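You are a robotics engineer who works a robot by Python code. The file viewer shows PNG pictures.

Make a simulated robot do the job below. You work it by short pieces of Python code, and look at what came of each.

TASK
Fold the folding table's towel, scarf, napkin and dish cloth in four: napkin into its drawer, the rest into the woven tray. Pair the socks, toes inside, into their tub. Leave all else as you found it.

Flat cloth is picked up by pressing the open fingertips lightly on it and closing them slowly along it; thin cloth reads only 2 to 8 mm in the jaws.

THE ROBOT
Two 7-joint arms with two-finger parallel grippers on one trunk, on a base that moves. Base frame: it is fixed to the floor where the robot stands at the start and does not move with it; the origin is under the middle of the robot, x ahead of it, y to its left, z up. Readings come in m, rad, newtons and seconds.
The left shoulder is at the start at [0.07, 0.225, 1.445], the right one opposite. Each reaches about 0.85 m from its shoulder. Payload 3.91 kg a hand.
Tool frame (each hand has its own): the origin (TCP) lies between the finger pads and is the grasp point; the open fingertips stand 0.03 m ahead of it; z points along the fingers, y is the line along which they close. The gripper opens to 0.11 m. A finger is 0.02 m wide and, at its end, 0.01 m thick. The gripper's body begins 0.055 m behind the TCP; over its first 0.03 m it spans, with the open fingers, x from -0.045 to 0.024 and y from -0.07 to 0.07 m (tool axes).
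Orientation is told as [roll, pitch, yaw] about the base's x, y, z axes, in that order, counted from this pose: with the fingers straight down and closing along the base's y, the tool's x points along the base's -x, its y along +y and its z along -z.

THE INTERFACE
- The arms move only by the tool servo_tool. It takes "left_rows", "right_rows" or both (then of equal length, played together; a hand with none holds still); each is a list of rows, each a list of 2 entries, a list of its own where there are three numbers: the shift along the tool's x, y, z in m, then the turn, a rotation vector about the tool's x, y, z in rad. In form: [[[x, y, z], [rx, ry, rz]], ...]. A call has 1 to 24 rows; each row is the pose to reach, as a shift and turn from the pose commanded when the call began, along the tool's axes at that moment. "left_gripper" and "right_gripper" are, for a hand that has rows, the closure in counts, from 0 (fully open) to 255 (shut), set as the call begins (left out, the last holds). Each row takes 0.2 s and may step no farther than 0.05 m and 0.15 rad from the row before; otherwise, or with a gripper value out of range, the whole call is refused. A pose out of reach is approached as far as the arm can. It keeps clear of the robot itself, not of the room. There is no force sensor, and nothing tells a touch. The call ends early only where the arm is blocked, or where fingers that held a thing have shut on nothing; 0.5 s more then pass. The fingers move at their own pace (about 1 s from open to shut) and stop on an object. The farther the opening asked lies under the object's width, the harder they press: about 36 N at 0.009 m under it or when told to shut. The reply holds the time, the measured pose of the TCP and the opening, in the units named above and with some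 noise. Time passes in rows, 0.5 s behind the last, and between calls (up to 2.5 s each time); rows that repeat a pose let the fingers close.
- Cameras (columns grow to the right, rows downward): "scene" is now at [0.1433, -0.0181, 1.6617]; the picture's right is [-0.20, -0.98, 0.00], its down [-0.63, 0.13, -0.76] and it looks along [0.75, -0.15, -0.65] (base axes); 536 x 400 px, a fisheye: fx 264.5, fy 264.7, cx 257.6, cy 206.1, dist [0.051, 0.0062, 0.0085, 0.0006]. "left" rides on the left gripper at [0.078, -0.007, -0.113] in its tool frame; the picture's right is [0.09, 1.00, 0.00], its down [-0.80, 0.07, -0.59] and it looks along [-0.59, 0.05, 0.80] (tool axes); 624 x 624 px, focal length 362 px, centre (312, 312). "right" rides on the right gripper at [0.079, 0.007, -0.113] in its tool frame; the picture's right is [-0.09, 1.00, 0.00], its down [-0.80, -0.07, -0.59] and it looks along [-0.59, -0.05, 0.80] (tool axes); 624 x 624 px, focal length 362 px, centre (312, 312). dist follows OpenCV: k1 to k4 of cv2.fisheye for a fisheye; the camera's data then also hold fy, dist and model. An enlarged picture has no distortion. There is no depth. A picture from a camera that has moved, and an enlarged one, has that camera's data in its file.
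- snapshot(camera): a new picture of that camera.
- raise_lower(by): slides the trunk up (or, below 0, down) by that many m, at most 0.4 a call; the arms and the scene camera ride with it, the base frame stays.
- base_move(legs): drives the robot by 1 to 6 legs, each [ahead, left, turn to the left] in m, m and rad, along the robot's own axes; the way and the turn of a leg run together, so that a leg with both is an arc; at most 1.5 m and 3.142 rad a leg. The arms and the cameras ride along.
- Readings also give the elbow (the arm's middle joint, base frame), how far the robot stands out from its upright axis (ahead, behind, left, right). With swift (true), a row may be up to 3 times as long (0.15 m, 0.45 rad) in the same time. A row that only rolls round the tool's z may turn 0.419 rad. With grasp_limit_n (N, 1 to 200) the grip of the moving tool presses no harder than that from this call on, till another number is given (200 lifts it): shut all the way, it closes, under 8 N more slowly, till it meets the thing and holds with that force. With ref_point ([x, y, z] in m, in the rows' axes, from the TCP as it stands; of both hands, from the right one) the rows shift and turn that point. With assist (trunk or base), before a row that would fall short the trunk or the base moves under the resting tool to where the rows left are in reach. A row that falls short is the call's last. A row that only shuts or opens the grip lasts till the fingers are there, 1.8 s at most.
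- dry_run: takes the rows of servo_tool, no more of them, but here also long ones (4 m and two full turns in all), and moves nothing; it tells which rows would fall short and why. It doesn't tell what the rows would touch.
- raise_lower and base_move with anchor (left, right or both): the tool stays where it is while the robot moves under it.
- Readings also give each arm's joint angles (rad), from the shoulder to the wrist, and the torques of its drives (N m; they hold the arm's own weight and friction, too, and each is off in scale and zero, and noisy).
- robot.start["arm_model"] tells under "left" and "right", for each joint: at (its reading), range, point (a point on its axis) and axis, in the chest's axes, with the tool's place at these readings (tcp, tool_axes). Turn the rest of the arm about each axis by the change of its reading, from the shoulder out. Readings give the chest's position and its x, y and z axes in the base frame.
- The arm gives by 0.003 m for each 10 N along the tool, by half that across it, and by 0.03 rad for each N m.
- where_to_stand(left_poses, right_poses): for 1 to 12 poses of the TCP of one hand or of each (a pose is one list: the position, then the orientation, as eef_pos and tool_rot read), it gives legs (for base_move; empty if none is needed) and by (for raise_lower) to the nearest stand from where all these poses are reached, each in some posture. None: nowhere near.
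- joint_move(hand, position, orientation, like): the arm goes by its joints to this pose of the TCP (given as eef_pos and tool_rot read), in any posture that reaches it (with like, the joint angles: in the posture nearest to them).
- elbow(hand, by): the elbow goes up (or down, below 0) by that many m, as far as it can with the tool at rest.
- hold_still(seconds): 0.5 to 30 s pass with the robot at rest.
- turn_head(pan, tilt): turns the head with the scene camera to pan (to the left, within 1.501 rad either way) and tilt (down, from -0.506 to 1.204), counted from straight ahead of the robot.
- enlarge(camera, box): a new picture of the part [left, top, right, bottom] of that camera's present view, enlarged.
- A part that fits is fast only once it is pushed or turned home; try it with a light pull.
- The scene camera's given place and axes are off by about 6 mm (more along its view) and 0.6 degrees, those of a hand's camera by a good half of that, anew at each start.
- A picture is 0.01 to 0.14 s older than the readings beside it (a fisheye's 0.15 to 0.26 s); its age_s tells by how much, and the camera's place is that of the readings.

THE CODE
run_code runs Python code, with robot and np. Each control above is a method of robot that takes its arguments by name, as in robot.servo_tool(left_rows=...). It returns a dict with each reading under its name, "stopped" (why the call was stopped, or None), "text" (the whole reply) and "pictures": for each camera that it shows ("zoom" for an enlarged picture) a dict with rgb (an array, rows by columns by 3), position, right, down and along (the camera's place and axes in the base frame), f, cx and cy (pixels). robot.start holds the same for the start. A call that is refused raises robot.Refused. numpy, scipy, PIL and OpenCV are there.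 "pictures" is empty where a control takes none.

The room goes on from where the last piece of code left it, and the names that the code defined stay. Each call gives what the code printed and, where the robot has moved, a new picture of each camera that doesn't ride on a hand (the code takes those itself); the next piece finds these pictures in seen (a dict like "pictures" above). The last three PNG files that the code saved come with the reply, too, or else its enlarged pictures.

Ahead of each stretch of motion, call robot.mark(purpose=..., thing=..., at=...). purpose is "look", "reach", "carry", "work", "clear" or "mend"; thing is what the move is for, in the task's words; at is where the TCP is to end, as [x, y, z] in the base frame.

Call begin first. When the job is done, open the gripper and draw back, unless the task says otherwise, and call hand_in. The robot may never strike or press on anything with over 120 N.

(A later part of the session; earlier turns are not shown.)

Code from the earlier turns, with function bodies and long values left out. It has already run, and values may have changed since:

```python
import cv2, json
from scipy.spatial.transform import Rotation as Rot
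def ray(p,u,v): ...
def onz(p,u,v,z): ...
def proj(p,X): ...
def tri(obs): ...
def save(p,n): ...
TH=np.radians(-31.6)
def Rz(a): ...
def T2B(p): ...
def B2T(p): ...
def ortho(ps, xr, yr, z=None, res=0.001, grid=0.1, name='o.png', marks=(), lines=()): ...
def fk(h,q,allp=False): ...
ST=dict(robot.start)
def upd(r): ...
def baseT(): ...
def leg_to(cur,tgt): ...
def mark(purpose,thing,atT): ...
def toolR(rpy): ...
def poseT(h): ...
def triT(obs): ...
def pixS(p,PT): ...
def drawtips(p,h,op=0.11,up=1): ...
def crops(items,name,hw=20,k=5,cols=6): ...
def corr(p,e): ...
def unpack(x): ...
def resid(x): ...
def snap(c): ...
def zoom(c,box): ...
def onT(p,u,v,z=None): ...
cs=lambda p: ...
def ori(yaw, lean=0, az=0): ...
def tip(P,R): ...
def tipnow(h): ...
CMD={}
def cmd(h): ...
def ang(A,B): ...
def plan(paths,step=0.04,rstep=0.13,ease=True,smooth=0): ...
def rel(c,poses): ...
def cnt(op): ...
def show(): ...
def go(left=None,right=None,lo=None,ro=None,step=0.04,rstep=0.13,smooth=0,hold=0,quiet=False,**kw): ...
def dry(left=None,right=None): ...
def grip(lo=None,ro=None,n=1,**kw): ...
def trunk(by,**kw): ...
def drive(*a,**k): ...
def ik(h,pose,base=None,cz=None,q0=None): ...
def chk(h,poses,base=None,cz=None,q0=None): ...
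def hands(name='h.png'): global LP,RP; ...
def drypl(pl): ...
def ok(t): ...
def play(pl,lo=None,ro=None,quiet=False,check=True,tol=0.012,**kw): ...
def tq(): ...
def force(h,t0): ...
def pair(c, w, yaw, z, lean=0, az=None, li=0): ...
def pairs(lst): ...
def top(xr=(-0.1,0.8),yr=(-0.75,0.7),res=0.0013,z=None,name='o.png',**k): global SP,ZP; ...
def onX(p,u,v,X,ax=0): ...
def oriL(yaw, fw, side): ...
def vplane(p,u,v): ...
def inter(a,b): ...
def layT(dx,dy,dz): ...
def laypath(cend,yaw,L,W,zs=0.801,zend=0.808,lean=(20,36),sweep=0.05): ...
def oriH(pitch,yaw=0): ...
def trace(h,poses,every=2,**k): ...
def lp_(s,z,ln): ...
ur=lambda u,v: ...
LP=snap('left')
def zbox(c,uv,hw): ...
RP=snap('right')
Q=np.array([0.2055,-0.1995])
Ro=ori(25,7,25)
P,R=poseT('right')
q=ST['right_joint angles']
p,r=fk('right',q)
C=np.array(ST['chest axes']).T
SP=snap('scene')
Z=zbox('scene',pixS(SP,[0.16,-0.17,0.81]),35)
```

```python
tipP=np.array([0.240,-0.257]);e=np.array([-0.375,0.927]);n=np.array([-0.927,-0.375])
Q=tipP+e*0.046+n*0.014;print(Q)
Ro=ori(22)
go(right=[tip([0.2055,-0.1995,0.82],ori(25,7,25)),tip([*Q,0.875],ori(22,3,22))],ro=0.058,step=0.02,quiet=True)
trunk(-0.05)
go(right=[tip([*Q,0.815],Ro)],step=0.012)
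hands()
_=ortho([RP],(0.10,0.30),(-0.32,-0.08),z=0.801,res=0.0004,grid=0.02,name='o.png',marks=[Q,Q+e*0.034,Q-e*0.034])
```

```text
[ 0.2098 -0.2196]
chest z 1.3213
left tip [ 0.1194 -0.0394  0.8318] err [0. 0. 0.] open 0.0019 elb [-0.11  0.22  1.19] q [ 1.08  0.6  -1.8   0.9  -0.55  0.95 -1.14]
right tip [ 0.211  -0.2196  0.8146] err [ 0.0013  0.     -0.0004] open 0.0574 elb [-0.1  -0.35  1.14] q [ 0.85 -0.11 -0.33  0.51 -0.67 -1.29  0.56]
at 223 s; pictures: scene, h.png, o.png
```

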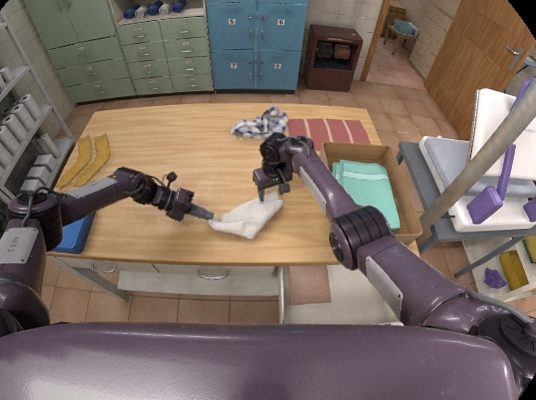

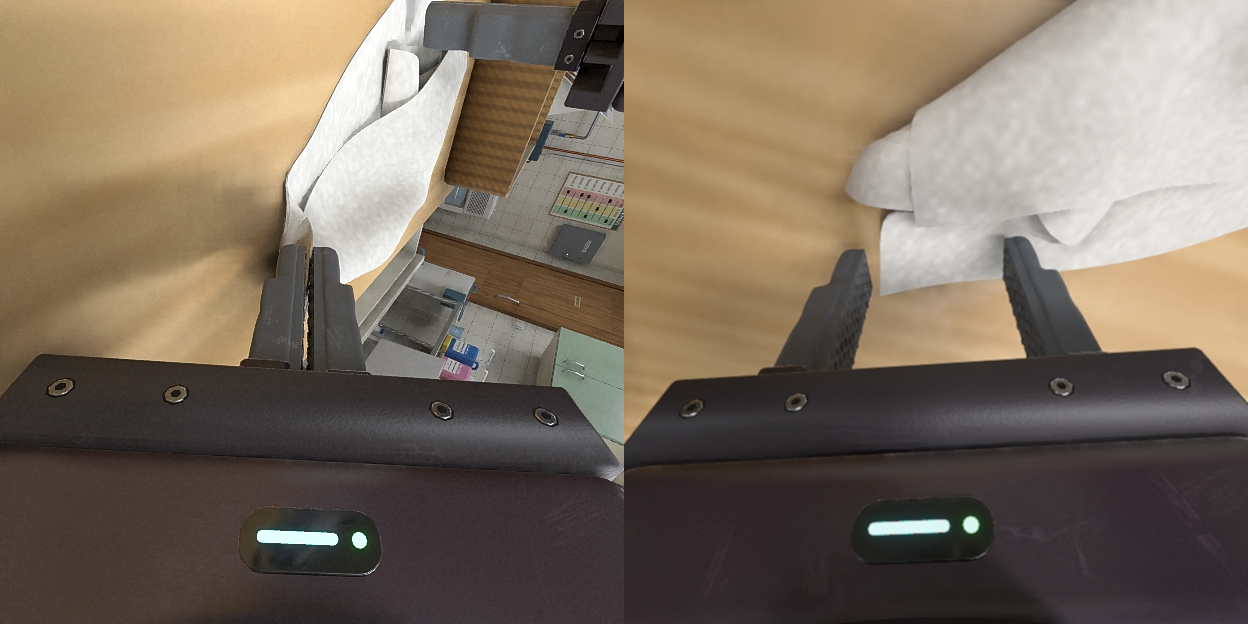

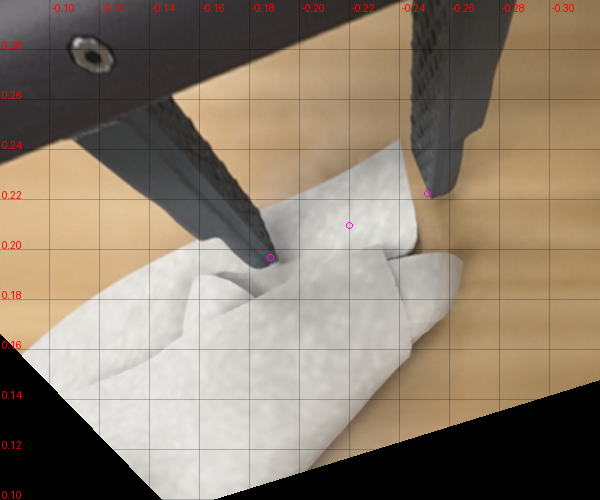

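```python
yw=18;e=np.array([-np.sin(np.radians(yw)),np.cos(np.radians(yw))]);Q=np.array([0.2215,-0.230])+e*0.034;print(Q)
Ro=Rot.from_rotvec(np.radians(0.4)*np.array([e[1],-e[0],0])).as_matrix()@ori(yw);print(Ro[:,1])
go(right=[tip([*Q,0.812],Ro),tip([*Q,0.7995],Ro)],step=0.012)
RP=snap('right');save(RP,'a.png')
grip(ro=0,grasp_limit_n=7.8)
hands()
```

```text
[ 0.211  -0.1977]
[-0.309  0.951  0.007]
left tip [ 0.1191 -0.0389  0.8321] err [0. 0. 0.] open 0.0019 elb [-0.11  0.22  1.19] q [ 1.08  0.59 -1.8   0.89 -0.55  0.95 -1.14]
right tip [ 0.2139 -0.1966  0.8013] err [0.003  0.0013 0.0018] open 0.0574 elb [-0.09 -0.32  1.16] q [ 0.93 -0.19 -0.34  0.3  -0.48 -1.2   0.49]
left tip [ 0.1192 -0.0391  0.8318] err [0. 0. 0.] open 0.0019 elb [-0.11  0.21  1.19] q [ 1.08  0.59 -1.8   0.89 -0.55  0.95 -1.14]
right tip [ 0.2144 -0.1972  0.8014] err [0.0033 0.0006 0.0019] open 0.0024 elb [-0.09 -0.32  1.16] q [ 0.92 -0.18 -0.35  0.32 -0.49 -1.2   0.51]
at 228 s; pictures: scene, a.png, h.png
```

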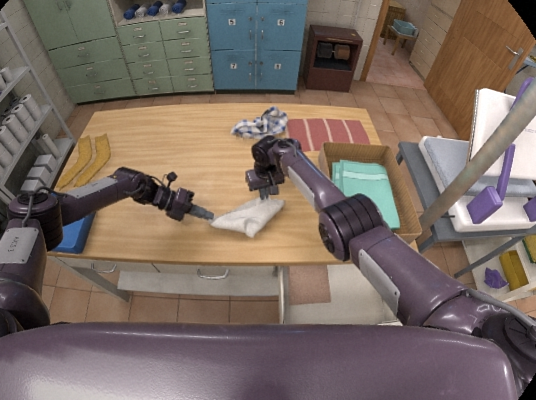

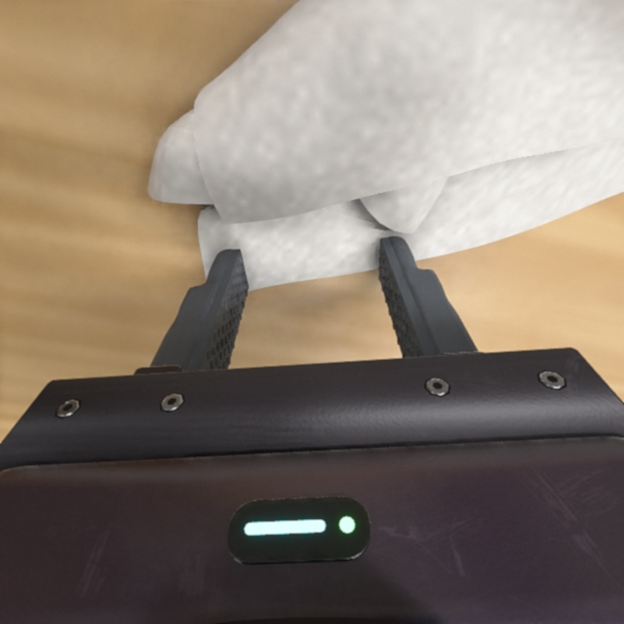

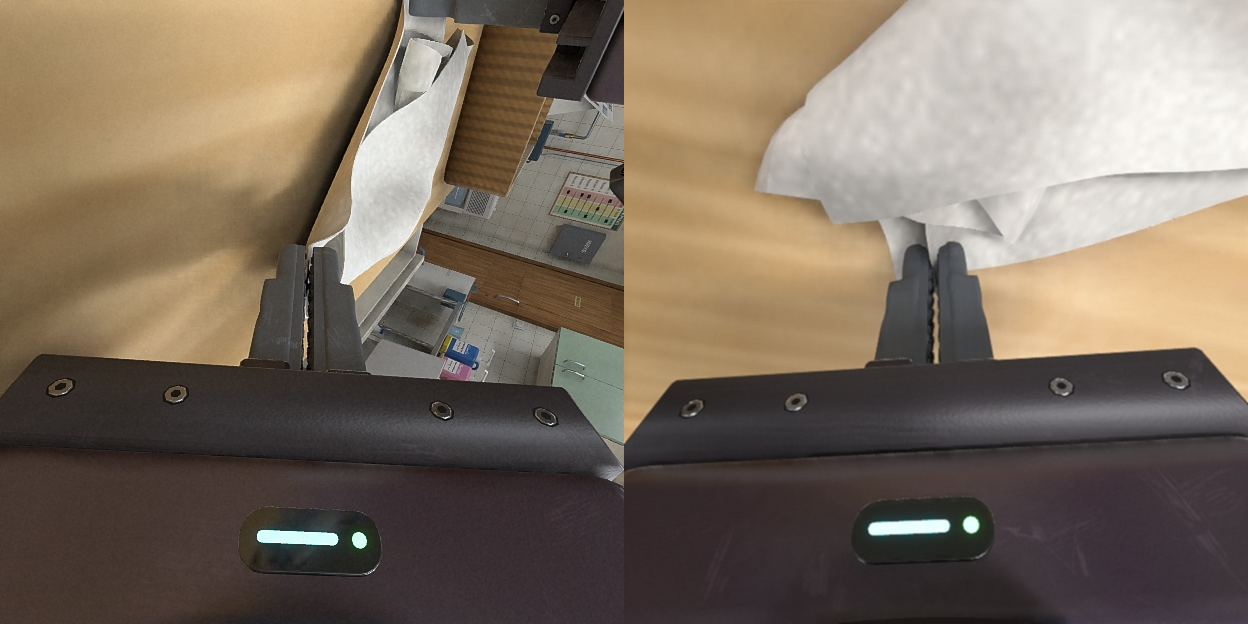

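```python
WN=0.192
def nap(X,z,yc,lr=25,azl=-85,ll=58):
    return tip([X,yc+WN/2,z],ori(azl+270,ll,azl)),tip([X-0.004,yc-WN/2,z],ori(0,lr,0))
yc=-0.136
seqs=[nap(0.14,0.89,yc,12),nap(0.05,0.93,yc,28),nap(-0.055,0.94,yc,38)]
l=[s[0] for s in seqs];r=[s[1] for s in seqs]
print(drypl(plan({'left':l,'right':r},step=0.03,smooth=1)))
for az in(-85,-70):
  for dz in(0,-0.06):
    s2=seqs+[nap(0.05,0.91+dz/2,yc,30,az),nap(0.15,0.86+dz,yc,22,az),nap(0.205,0.815+dz,yc,15,az)]
    print(az,dz,drypl(plan({'left':[s[0] for s in s2],'right':[s[1] for s in s2]},step=0.03,smooth=1)))
```

```text
every row is in reach
-85 0 every row is in reach
-85 -0.06 left hand would fall short: row 23, 24 (row 23: the arm is stretched; short by 0.019 m and 0.0 rad; the last pose is in reach with the trunk moved by -0.15 m; with assist the robot looks for a place from which the rows are in reach)
-70 0 every row is in reach
-70 -0.06 every row is in reach
at 228 s; pictures: scene
```

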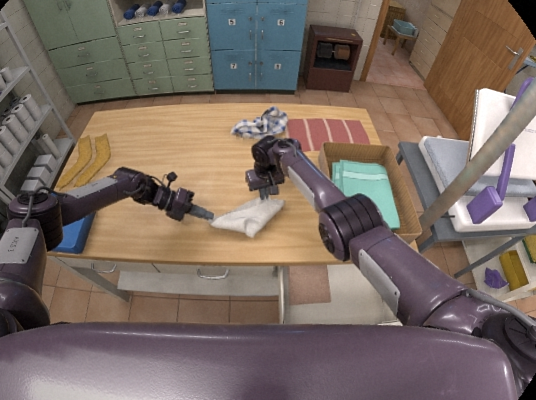

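```python
mark('mend','napkin',[-0.03,0.10,1.04])
go(seqs[0][0],seqs[0][1],step=0.025,grasp_limit_n=20,lo=0,ro=0,quiet=True)
trunk(0.085)
drive([-0.38,-0.02,0]);b=baseT();yc=0.004
s2=[nap(b[0]+0.456,1.015,yc,28),nap(b[0]+0.351,1.025,yc,38)]
go([s[0] for s in s2],[s[1] for s in s2],step=0.025,smooth=1)
hands();SP=snap('scene');Z=zbox('scene',pixS(SP,[0.0,yc,0.9]),80);save(Z,'z.png')
```

```text
chest z 1.4066
legs [[ 0.027  0.14  -0.01 ]] base [-0.3824 -0.0223 -0.0055]
left tip [-0.0315  0.0986  1.0255] err [-0.0001 -0.0014  0.0006] open 0.0019 elb [-0.25  0.49  1.36] q [ 0.85  1.37 -1.57  2.05 -0.39  0.4  -0.94]
right tip [-0.0355 -0.0935  1.0252] err [-0.0001 -0.0016  0.0003] open 0.0022 elb [-0.21 -0.44  1.2 ] q [ 0.45  0.74 -1.26  2.34 -0.77 -1.57  2.12]
at 238 s; pictures: scene, h.png, z.png
```

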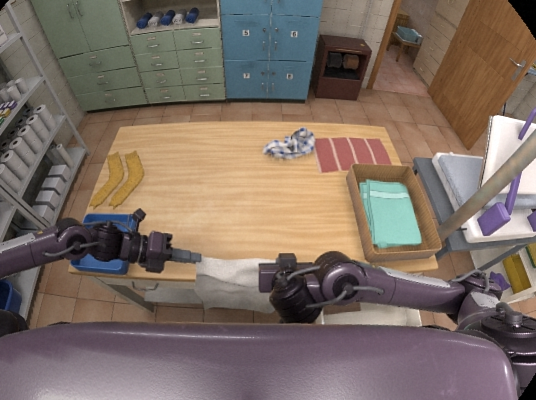

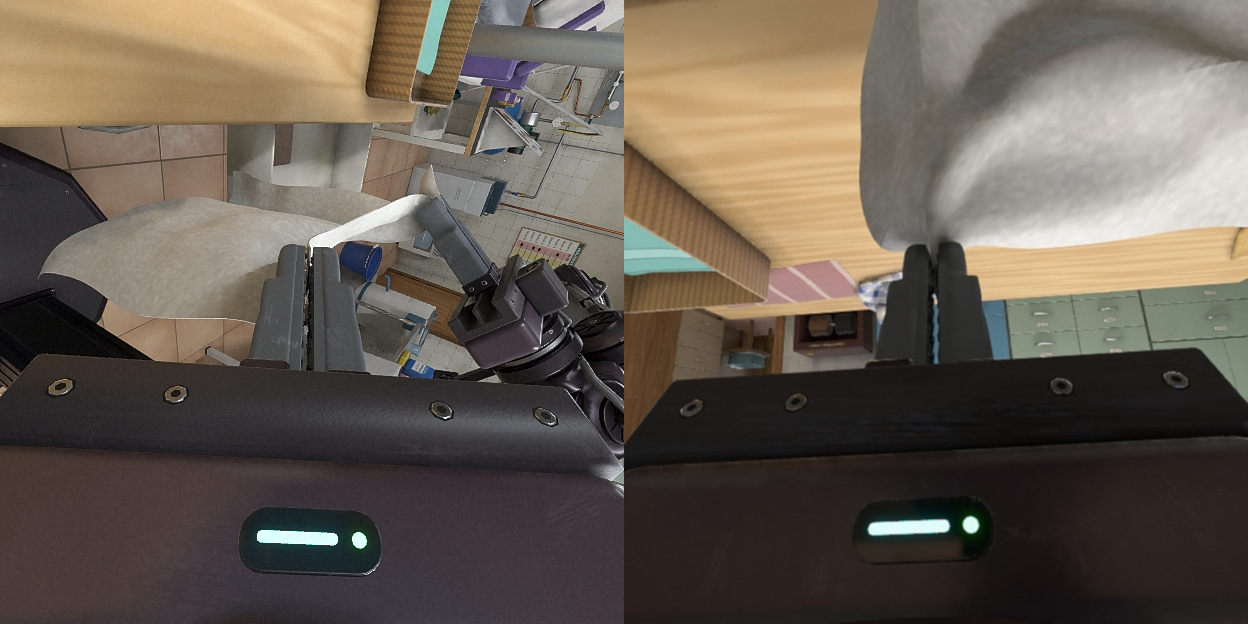

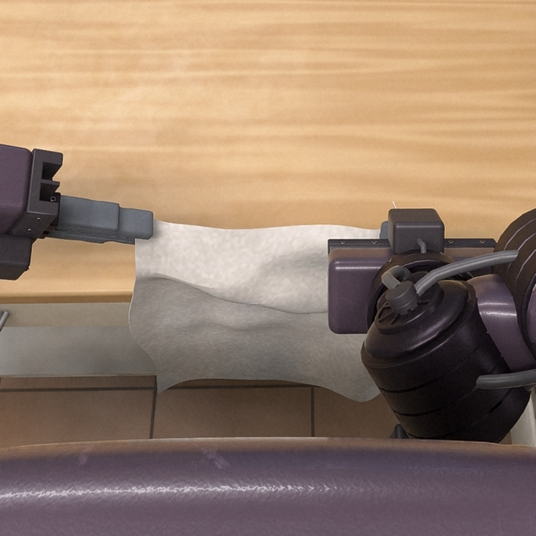

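```python
mark('mend','napkin',[0.30,0.10,0.83])
drive([-0.305,-0.02,0])
trunk(-0.085)
s2=[nap(0.12,0.89,yc,30,-82),nap(0.22,0.84,yc,20,-76),nap(0.29,0.819,yc,10,-74)]
s2[-1]=(s2[-1][0],tip([0.286,yc-WN/2,0.807],ori(0,8,0)))
go([s[0] for s in s2],[s[1] for s in s2],step=0.022,smooth=1)
hands();_=top((-0.05,0.40),(-0.25,0.25),0.0006,grid=0.05,z=0.802)
```

```text
legs [[0.077 0.003 0.005]] base [-0.3012 -0.0202  0.0005]
chest z 1.3217
left tip [0.2911 0.0983 0.817 ] err [ 0.0011 -0.0017 -0.002 ] open 0.0019 elb [-0.03  0.36  1.16] q [ 0.92  0.59 -1.56  0.87 -0.39  0.69 -0.91]
right tip [ 0.2871 -0.0937  0.8054] err [ 0.001  -0.0016 -0.0016] open 0.0022 elb [-0.03 -0.26  1.1 ] q [ 0.7   0.09 -0.6   0.88 -0.99 -1.12  1.43]
at 246 s; pictures: scene, h.png, o.png
```

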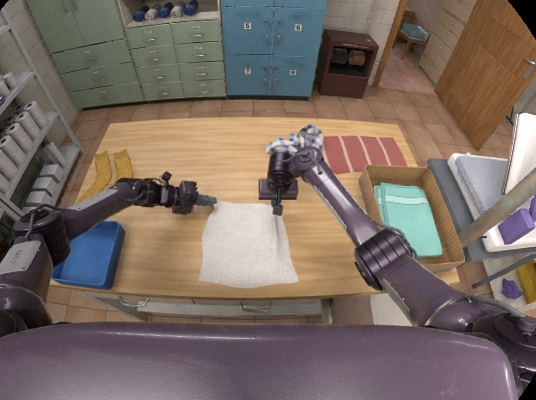

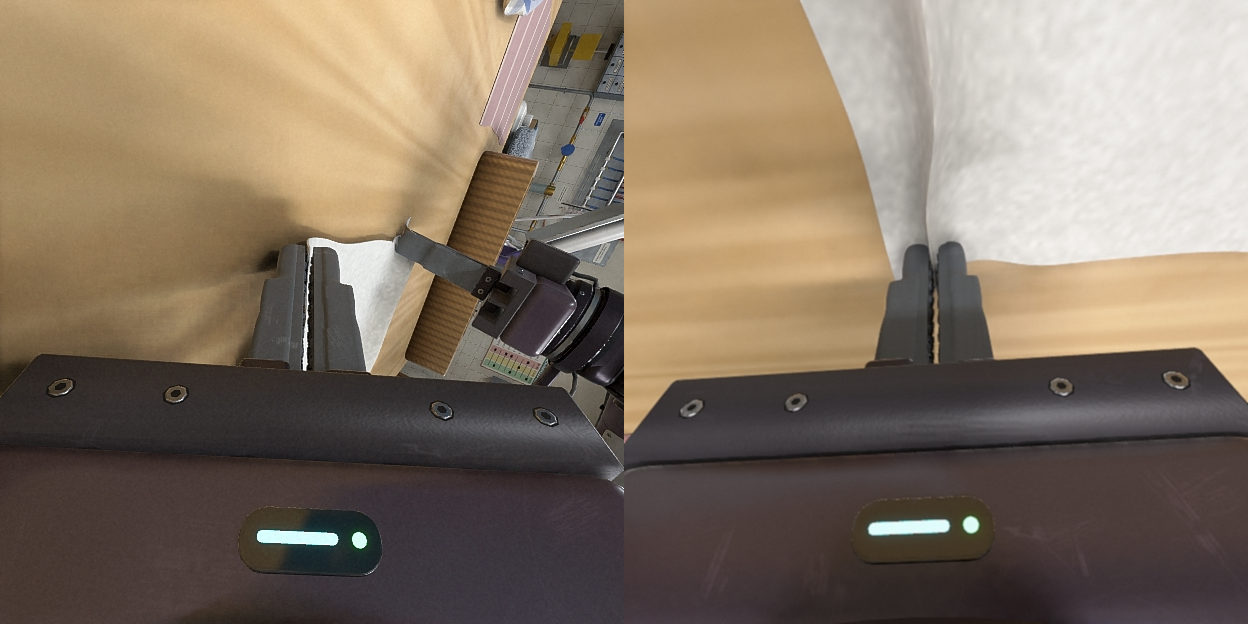

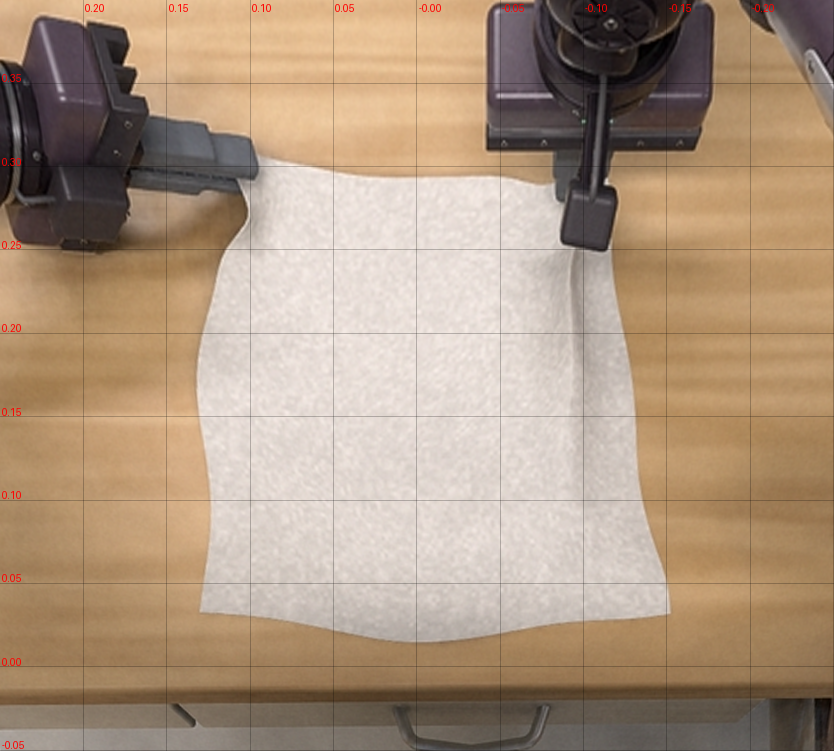

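```python
mark('clear','napkin',[0.20,0.15,0.89])
y=yc-WN/2
go(right=tip([0.287,y,0.8002],ori(0)),step=0.012,quiet=True)
cl=cmd('left');zl=cl[1][:,2]
go(left=[(cl[0]+[0,0,0.003],cl[1])],right=[tip([0.287,y-0.027,0.8002],ori(0))],lo=0.014,ro=0.058,step=0.011,hold=1,quiet=True)
go(left=[(cl[0]-zl*0.04+[0,0,0.003],cl[1]),tip([0.22,0.17,0.89],ori(235,35,-60))],right=[tip([0.287,y-0.027,0.83],ori(0,5,0)),tip([0.22,-0.19,0.89],ori(25,18,0))],step=0.025,smooth=1)
_=top((-0.05,0.40),(-0.25,0.25),0.0006,grid=0.05,z=0.802)
```

```text
left tip [0.2205 0.1691 0.8889] err [ 0.0004 -0.0009 -0.0011] open 0.0139 elb [-0.1   0.46  1.23] q [ 0.97  1.06 -1.4   1.66 -0.7   0.02 -0.17]
right tip [ 0.2199 -0.1919  0.8879] err [-0.     -0.0019 -0.002 ] open 0.0574 elb [-0.09 -0.38  1.1 ] q [ 0.52  0.52 -0.58  1.61 -1.46 -1.02  1.56]
at 250 s; pictures: scene, o.png
```

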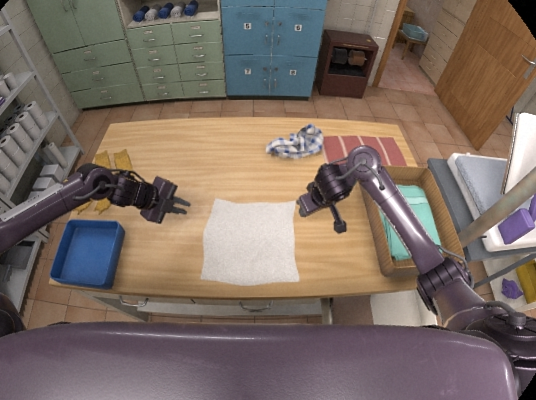

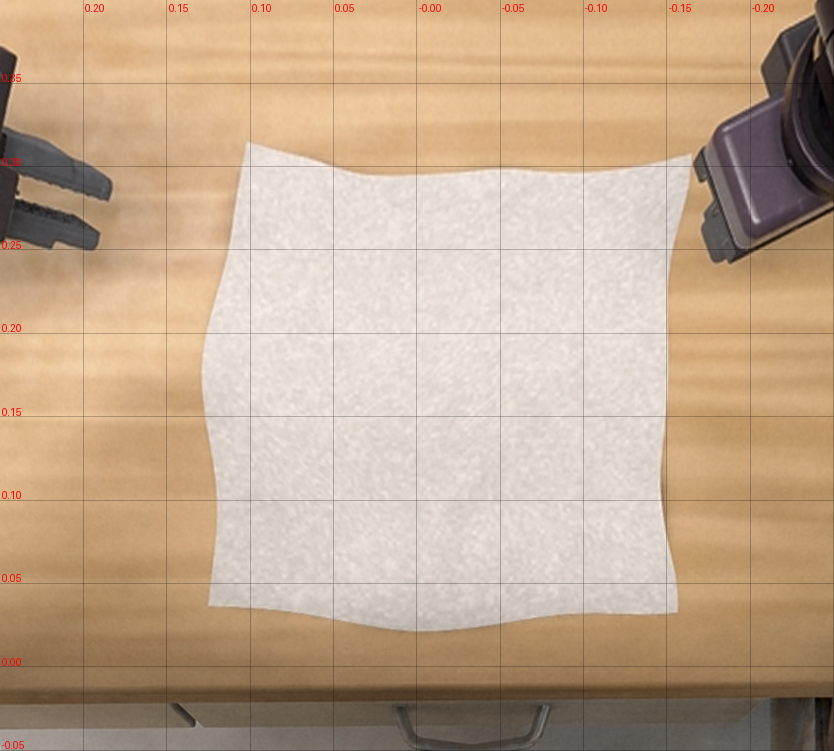

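```python
hands()
print(B2T(LP['position']),Rz(-TH)@LP['along'])
```

```text
[0.2241 0.3017 0.9825] [-0.0909 -0.8671 -0.4897]
at 250 s; pictures: h.png
```

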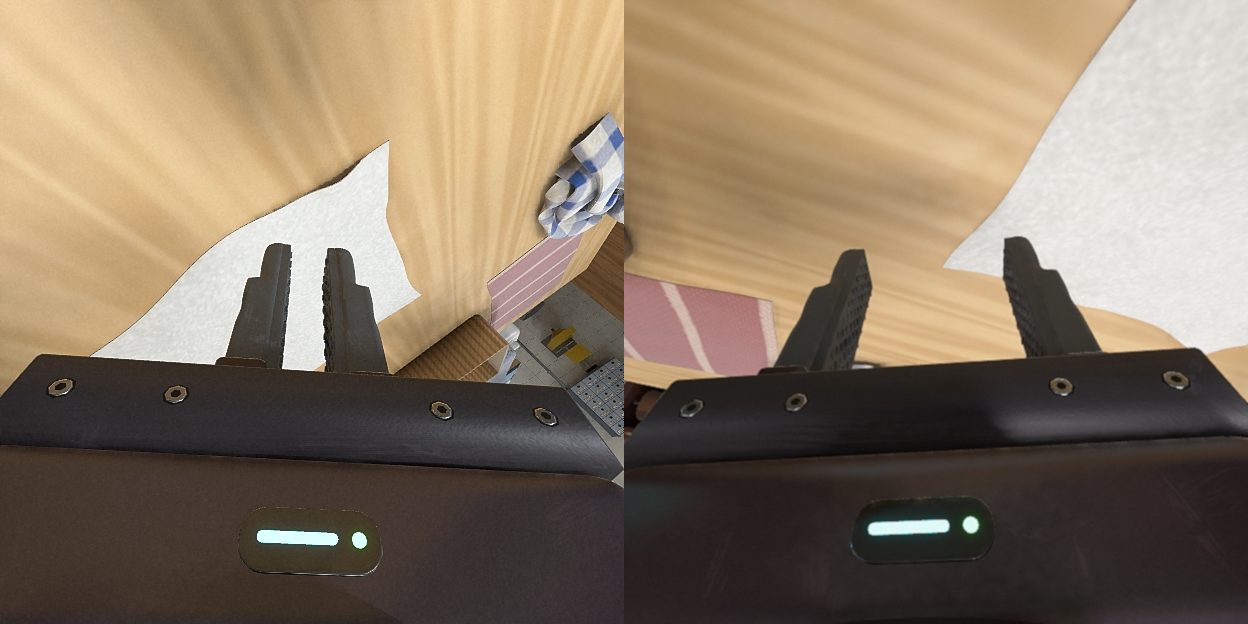

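```python
def camAt(h,pose):
    P,R=poseT(h);p=LP if h=='left' else RP
    A=R.T@Rz(-TH)@np.array([p['right'],p['down'],p['along']]).T;t=R.T@(B2T(p['position'])-P)
    q=dict(p);A2=Rz(TH)@pose[1]@A;q['right'],q['down'],q['along']=A2.T;q['position']=T2B(pose[0]+pose[1]@t);return q
c=camAt('left',tip([-0.0315,0.0986,1.0255],ori(185,58,-85)))
for uv in[(50,290),(152,360)]:
    print([np.round(onX(c,*uv,y,1)-[-0.3824,0,0],3) for y in(0.04,-0.02,-0.09)])
NL_=np.array([0.1735,0.102]);NR_=np.array([0.169,-0.128])
mark('reach','napkin',[*NL_,0.83])
go([tip([0.185,0.115,0.86],ori(265,10,-60)),tip([*NL_,0.825],ori(269)),tip([*NL_,0.7997],ori(269))],[tip([0.18,-0.14,0.86],ori(75,8,0)),tip([*NR_,0.825],ori(89)),tip([*NR_,0.7997],ori(89))],lo=0.06,ro=0.06,step=0.018)
hands()
```

```text
[array([0.155, 0.04 , 0.628]), array([ 0.071, -0.02 ,  0.479]), array([-0.028, -0.09 ,  0.305])]
[array([0.145, 0.04 , 0.818]), array([ 0.057, -0.02 ,  0.73 ]), array([-0.045, -0.09 ,  0.626])]
left tip [0.1737 0.1003 0.8016] err [ 0.0001 -0.0018  0.0019] open 0.0595 elb [0.01 0.32 1.18] q [ 1.03  0.46 -1.5   1.3  -1.26 -0.42  0.74]
right tip [ 0.1702 -0.1295  0.8018] err [ 0.0012 -0.0017  0.0021] open 0.0605 elb [ 0.01 -0.35  1.18] q [ 1.05  0.44 -1.54  1.31 -1.24 -0.39  0.81]
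at 253 s; pictures: scene, h.png
```

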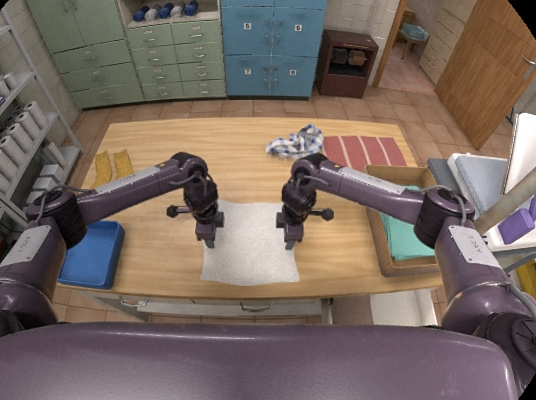

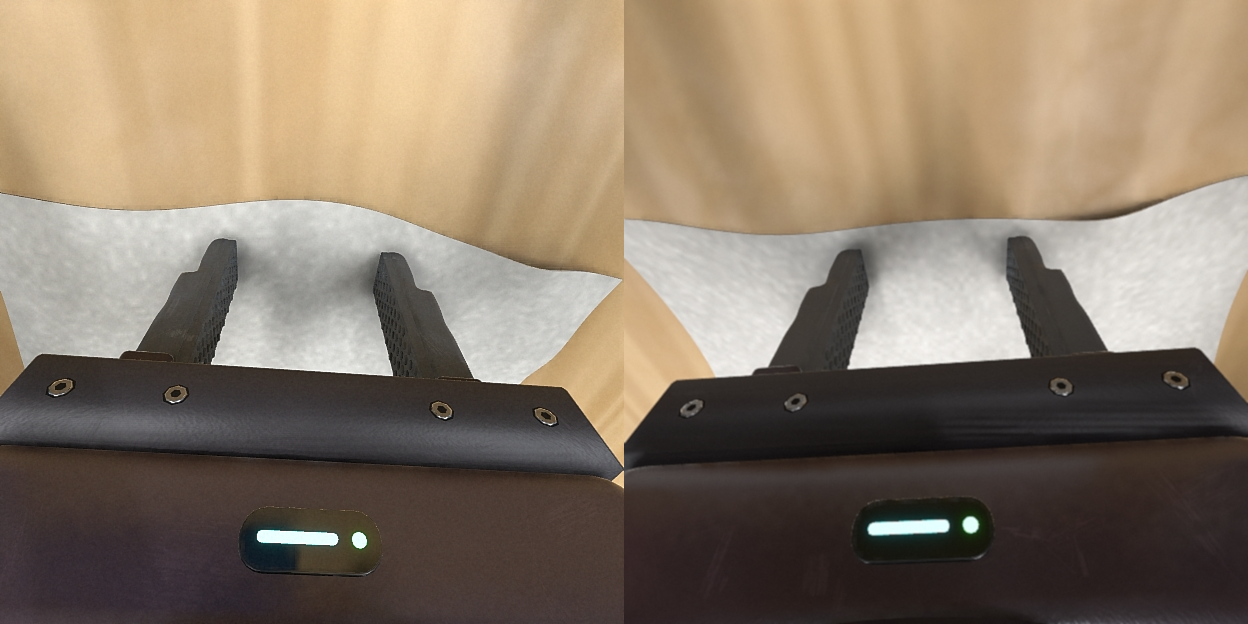

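```python
mark('work','napkin',[*NL_,0.83])
grip(0,0,grasp_limit_n=7.8,quiet=True);grip(0,0,grasp_limit_n=20)
assert min(ST['left_opening'],ST['right_opening'])>0.0015
W=float(np.linalg.norm(NL_-NR_));W2=W+0.006;YW=-45
dd=np.array([np.cos(np.radians(YW)),np.sin(np.radians(YW))]);cend=np.array([0.17,0.045])
cm=(NL_+NR_)/2
LAY=[(cm,W+0.002,-1,0.86,0),(cm,W2,-3,0.925,3),(cend+dd*0.15,W2,-30,0.942,15)]+laypath(cend,YW,0.117,W2,sweep=0.055)
l,r=pairs(LAY);pl=plan({'left':l,'right':r},step=0.02,smooth=1);print(len(pl['left']),drypl(pl))
mark('work','napkin',l[-1][0])
play(pl)
hands();_=top((-0.02,0.42),(-0.25,0.25),0.0006,grid=0.05,z=0.803)
```

```text
left tip [0.1748 0.0994 0.8017] err [ 0.0011 -0.0026  0.002 ] open 0.0024 elb [0.01 0.32 1.18] q [ 1.03  0.46 -1.49  1.3  -1.25 -0.42  0.74]
right tip [ 0.1699 -0.1288  0.8018] err [ 0.0009 -0.0009  0.0021] open 0.0024 elb [ 0.01 -0.35  1.18] q [ 1.05  0.44 -1.54  1.31 -1.24 -0.4   0.81]
30 every row is in reach
left tip [0.2538 0.1285 0.8072] err [ 0.0002  0.0001 -0.0009] open 0.0022 elb [-0.03  0.41  1.23] q [ 1.18  0.79 -1.97  1.48 -0.23 -0.1  -0.22]
right tip [ 0.0869 -0.0385  0.8072] err [ 0.0002 -0.0002 -0.0008] open 0.0022 elb [ 0.03 -0.13  1.23] q [ 1.27 -0.34 -2.3   1.31 -1.46 -0.48  2.66]
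at 267 s; pictures: scene, h.png, o.png
```

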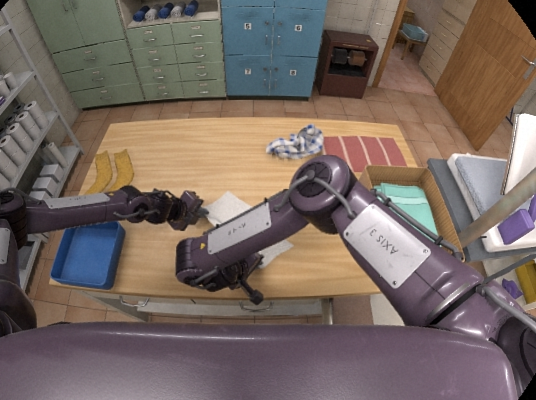

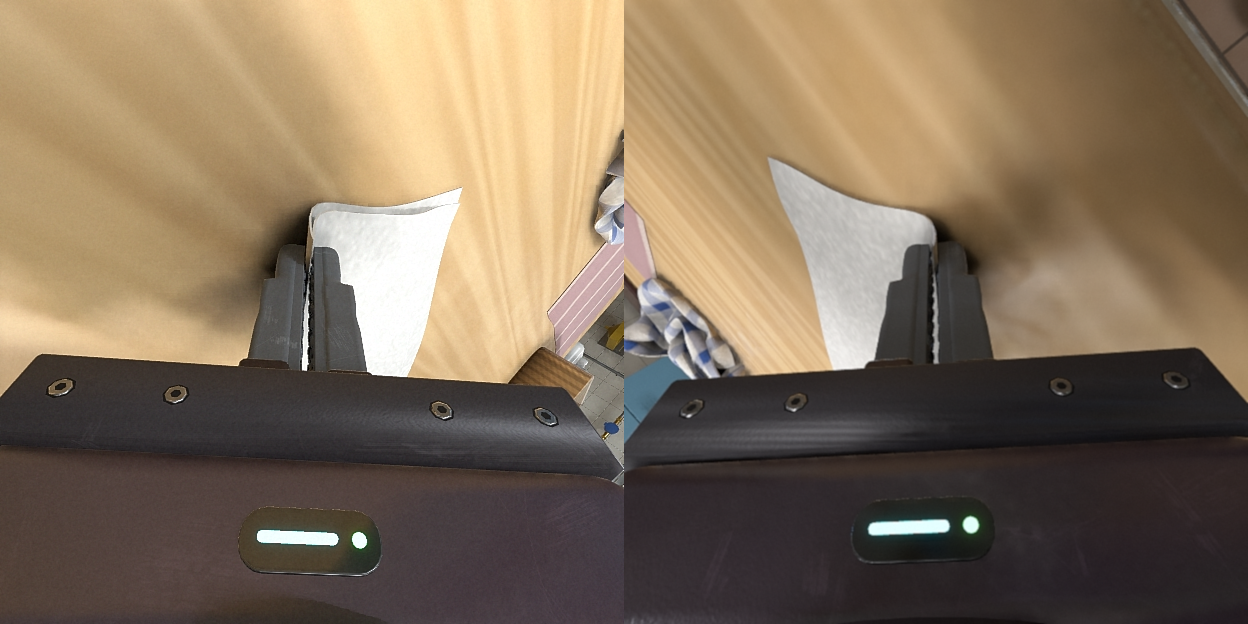

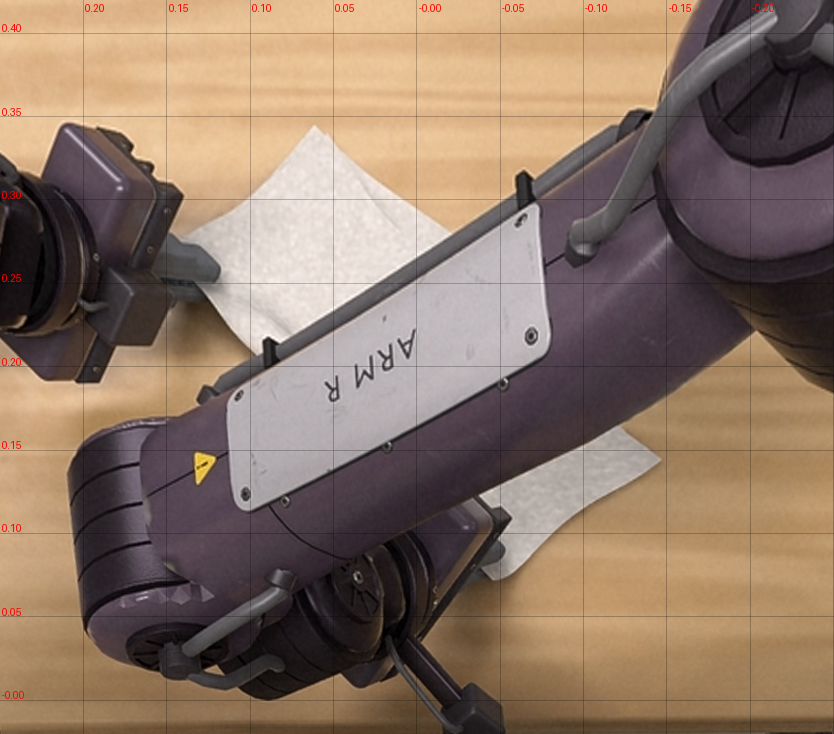

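```python
mark('clear','napkin',[0.05,-0.05,0.9])
l,r=pairs([(cend-dd*0.002,W2,YW,0.8135,33)])
go(l,r,lo=0.02,ro=0.02,hold=1,quiet=True)
l,r=pairs([(cend-dd*0.03,W2,YW,0.824,24),(cend-dd*0.03,W2,YW,0.87,14)])
l+=[tip([0.19,0.18,0.90],ori(-110,20,-60))]*2
r+=[tip([0.0,-0.22,0.90],ori(70,8,-20)),tip([-0.17,-0.42,0.84],ori(90))]
pl=plan({'left':l,'right':r},step=0.035,smooth=1);print(len(pl['left']),drypl(pl))
play(pl)
RP=snap('right');save(RP,'h.png')
_=top((-0.02,0.42),(-0.25,0.25),0.0006,grid=0.05,z=0.803)
_=ortho([RP],(-0.35,0.0),(-0.65,-0.25),z=0.76,res=0.0007,grid=0.05,name='o2.png')
```

```text
18 every row is in reach
left tip [0.1903 0.1787 0.898 ] err [ 0.0003 -0.0013 -0.002 ] open 0.0202 elb [-0.06  0.44  1.29] q [ 1.41  0.99 -1.85  1.75 -0.85 -0.05  0.36]
right tip [-0.1693 -0.4199  0.8385] err [ 0.0008 -0.     -0.0015] open 0.0202 elb [-0.33 -0.53  1.35] q [ 1.16  1.97 -2.21  2.25 -0.6  -0.42  0.  ]
at 273 s; pictures: scene, h.png, o.png, o2.png
```

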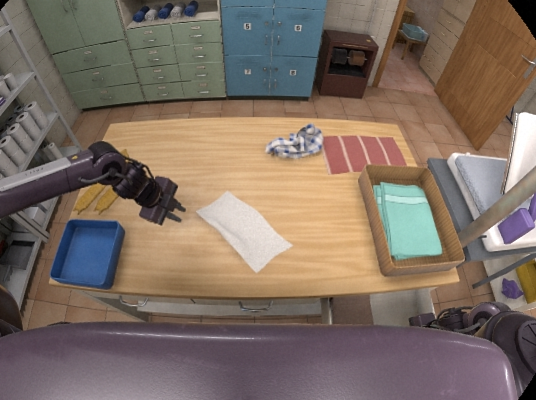

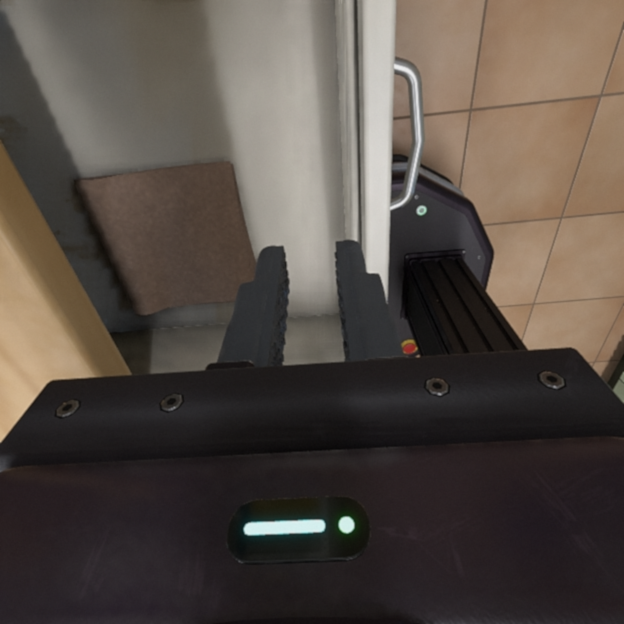

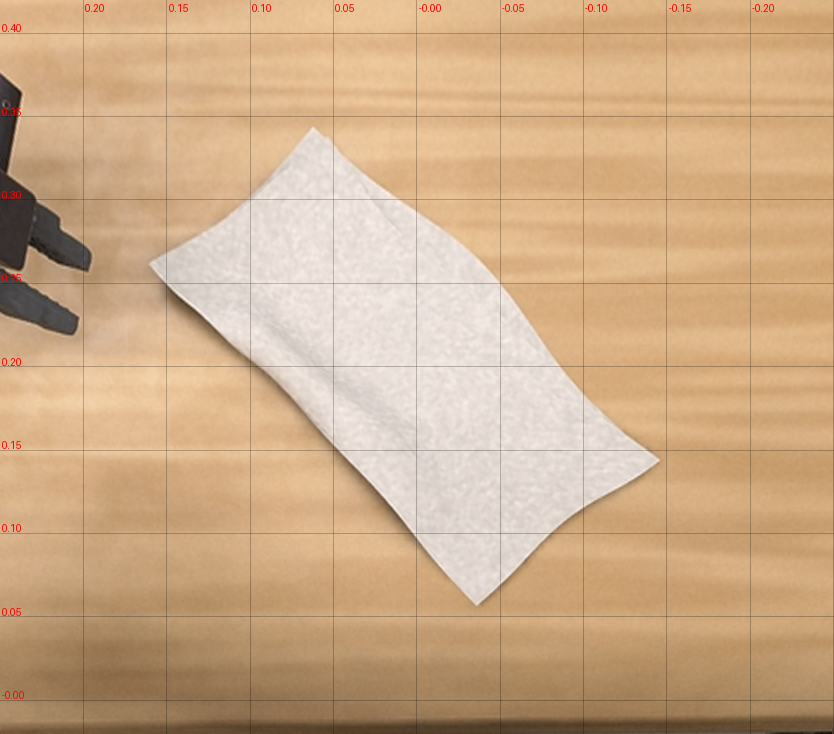

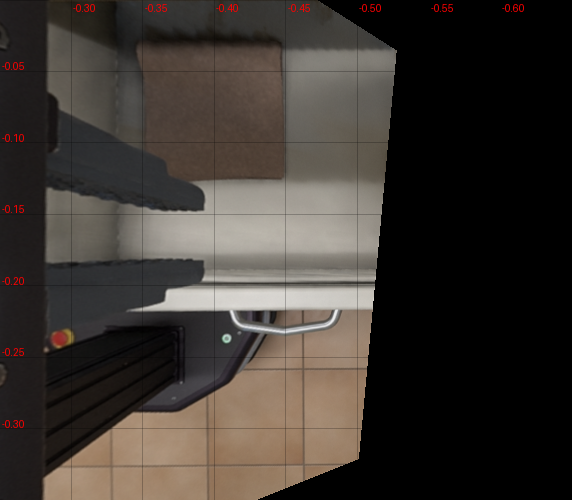

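```python
mark('work','napkin drawer',[-0.27,-0.43,0.765])
go(right=[tip([-0.168,-0.43,0.735],ori(90))],ro=0,step=0.025,quiet=True)
t0=tq()
for X in(-0.225,-0.25,-0.272):
    try: go(right=[tip([X,-0.43,0.735],ori(90))],step=0.015,quiet=True)
    except RuntimeError: break
    err=poseT('right')[0]-cmd('right')[0];print(X,err,force('right',t0))
    if err[0]>0.008: break
RP=snap('right');save(RP,'h.png')
_=ortho([RP],(-0.40,0.0),(-0.65,-0.25),z=0.76,res=0.0007,grid=0.05,name='o2.png')
```

```text
-0.225 [ 0.0072 -0.0009 -0.0015] [12.5 -0.3 -5.9]
[] far True
left tip [0.192  0.1794 0.897 ] err [ 0.0021 -0.0007 -0.003 ] open 0.0202 elb [-0.06  0.45  1.29] q [ 1.41  1.   -1.85  1.76 -0.85 -0.05  0.36]
right tip [-0.2306 -0.431   0.7336] err [ 0.0184 -0.0011 -0.0014] open 0.0 elb [-0.23 -0.54  1.3 ] q [ 0.73  1.55 -2.36  1.93  0.1  -0.38 -0.03]
at 277 s; pictures: scene, h.png, o2.png
```

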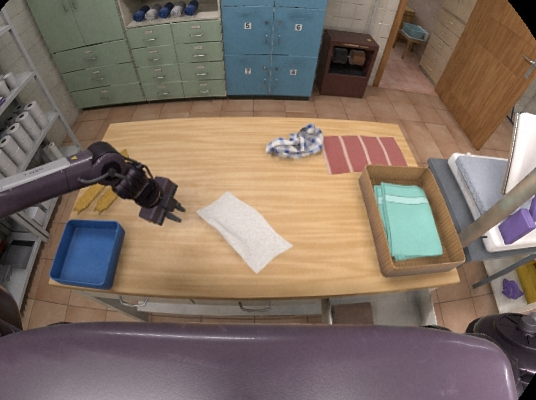

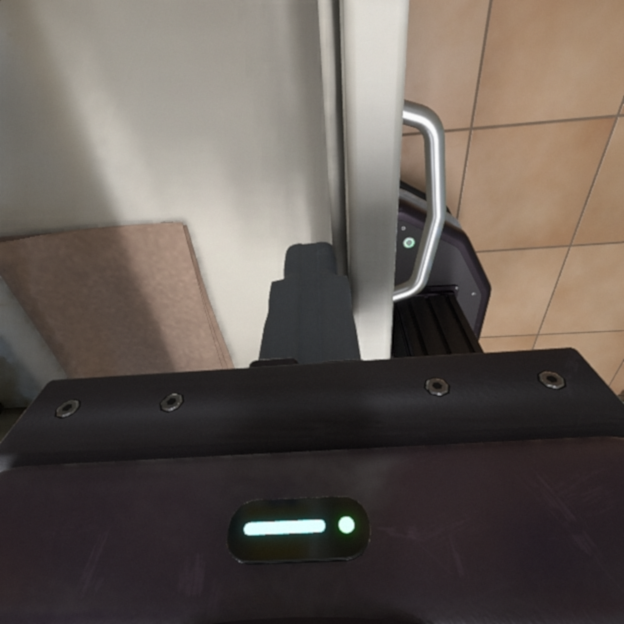

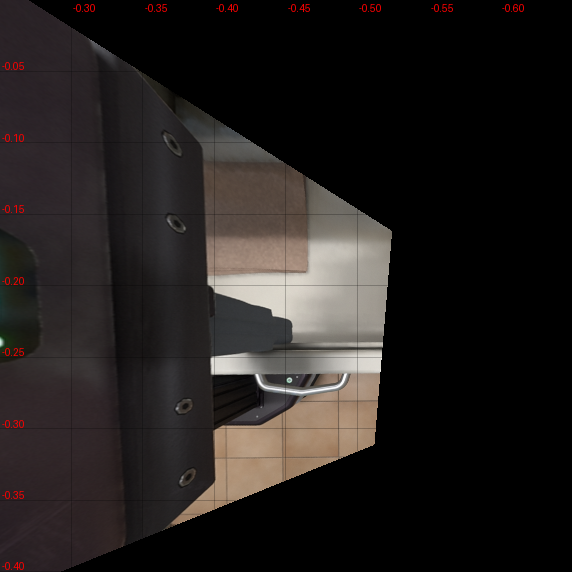

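```python
CMD['right']=tip([-0.25,-0.43,0.735],ori(90))
mark('reach','napkin',[0.235,-0.025,0.83])
go(right=[tip([-0.215,-0.43,0.74],ori(90)),tip([-0.20,-0.43,0.80],ori(90)),tip([-0.10,-0.38,0.88],ori(95,8,30))],step=0.03,smooth=1)
raw=top((0.0,0.38),(-0.19,0.19),0.0004,grid=0.05,z=0.803)
g_=raw.astype(float).mean(2);g_=cv2.GaussianBlur(g_,(0,0),2);save(np.clip((g_-170)*4,0,255).astype(np.uint8),'a.png')
```

```text
left tip [0.1902 0.1792 0.8981] err [ 0.0003 -0.0009 -0.0019] open 0.0202 elb [-0.06  0.45  1.29] q [ 1.4   0.99 -1.84  1.75 -0.85 -0.05  0.35]
right tip [-0.0987 -0.3801  0.8785] err [ 0.0013 -0.0001 -0.0015] open 0.0 elb [-0.29 -0.53  1.37] q [ 0.81  1.9  -1.75  2.36 -0.55 -0.36  0.1 ]
at 280 s; pictures: scene, o.png, a.png
```

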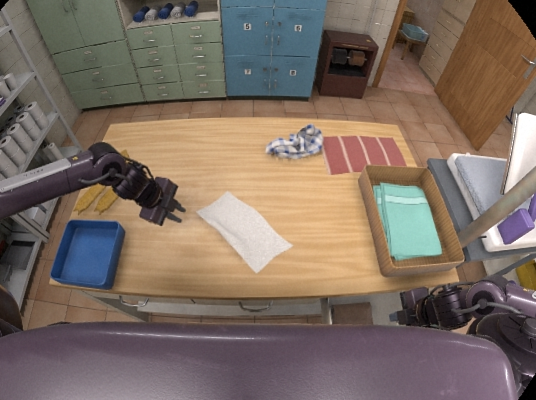

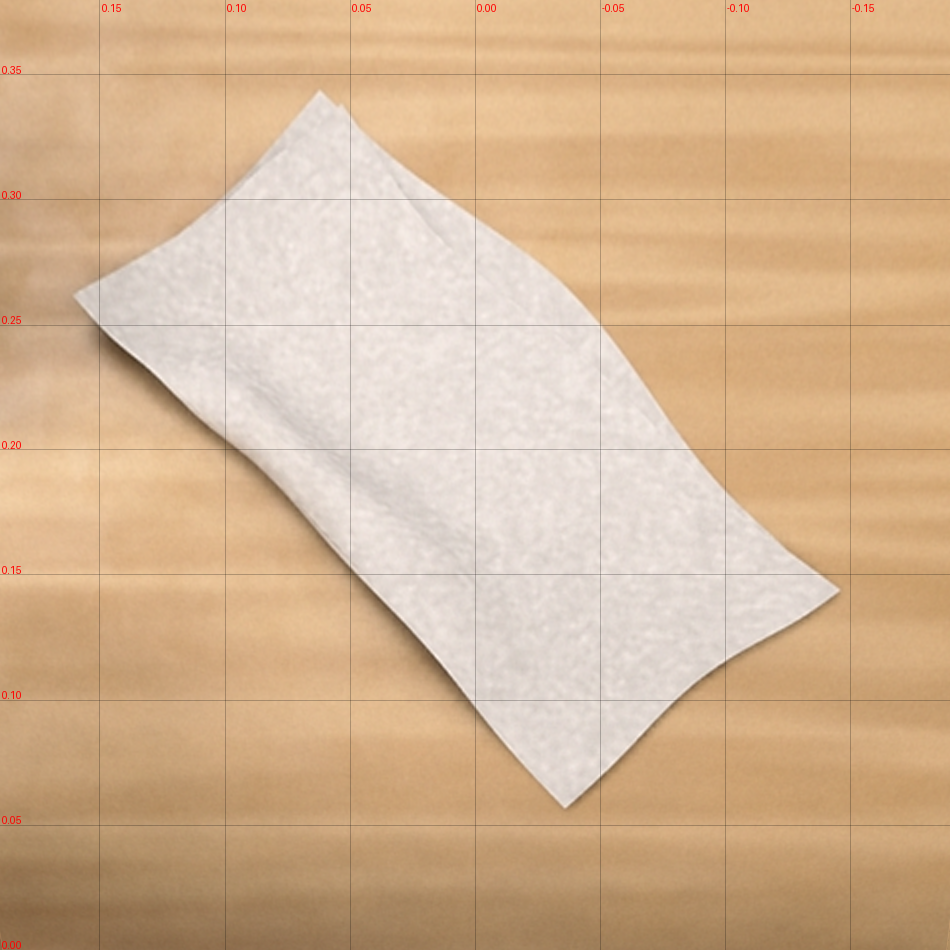

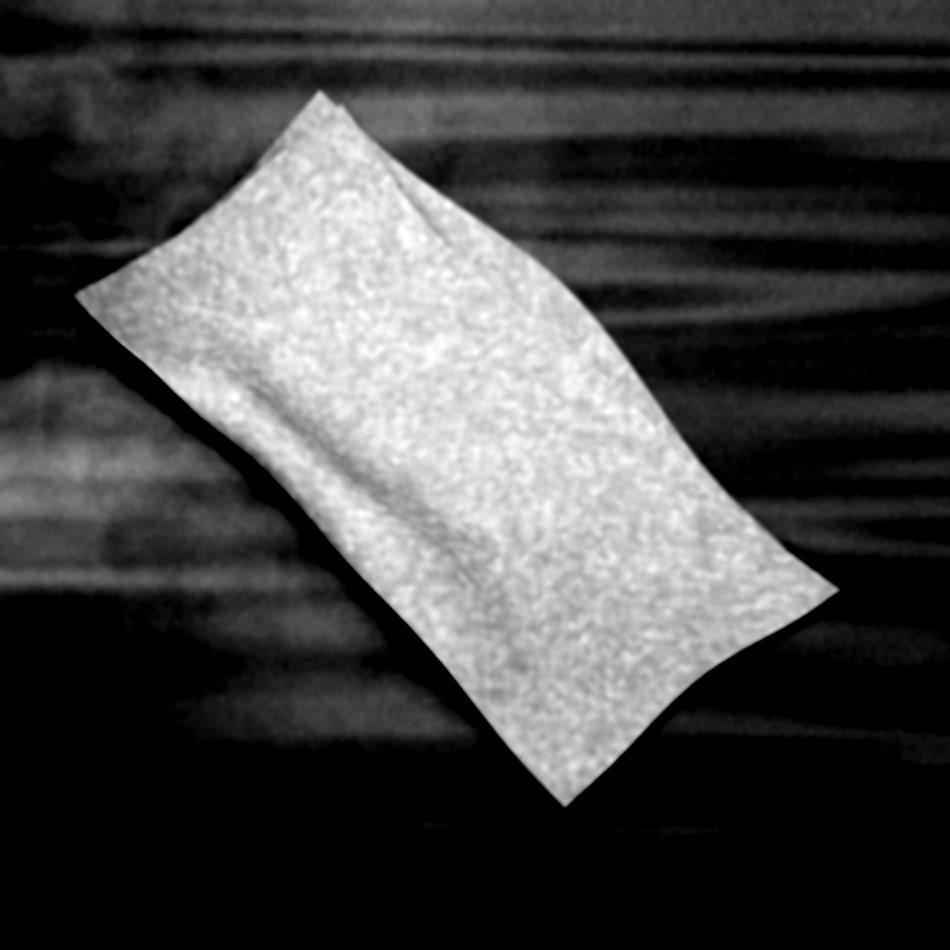

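```python
cN=np.array([0.2055,0.009]);WQ=0.093
def pq(z,li=12,w=WQ): return pair(cN,w,41,z,0,None,li)
a1=pq(0.875,14,0.13);a2=pq(0.825);a3=pq(0.8017)
l=[tip([0.17,0.13,0.895],ori(-85,18,-60)),a1[0],a2[0]];r=[tip([0.13,-0.19,0.895],ori(115,14,90)),a1[1],a2[1]]
pl=plan({'left':l,'right':r},step=0.035,smooth=1);print(len(pl['left']),drypl(pl))
play(pl,lo=0.08,ro=0.08)
hands()
```

```text
17 every row is in reach
left tip [0.1757 0.0432 0.8231] err [ 0.0006 -0.0009 -0.0019] open 0.0799 elb [0.02 0.33 1.21] q [ 1.17  0.51 -1.71  1.53 -0.98 -0.36  1.62]
right tip [ 0.237  -0.0275  0.8245] err [ 0.001  -0.0013 -0.0004] open 0.0802 elb [ 0.05 -0.22  1.22] q [ 1.26 -0.01 -1.8   0.66 -1.19  0.18 -0.01]
at 284 s; pictures: scene, h.png
```

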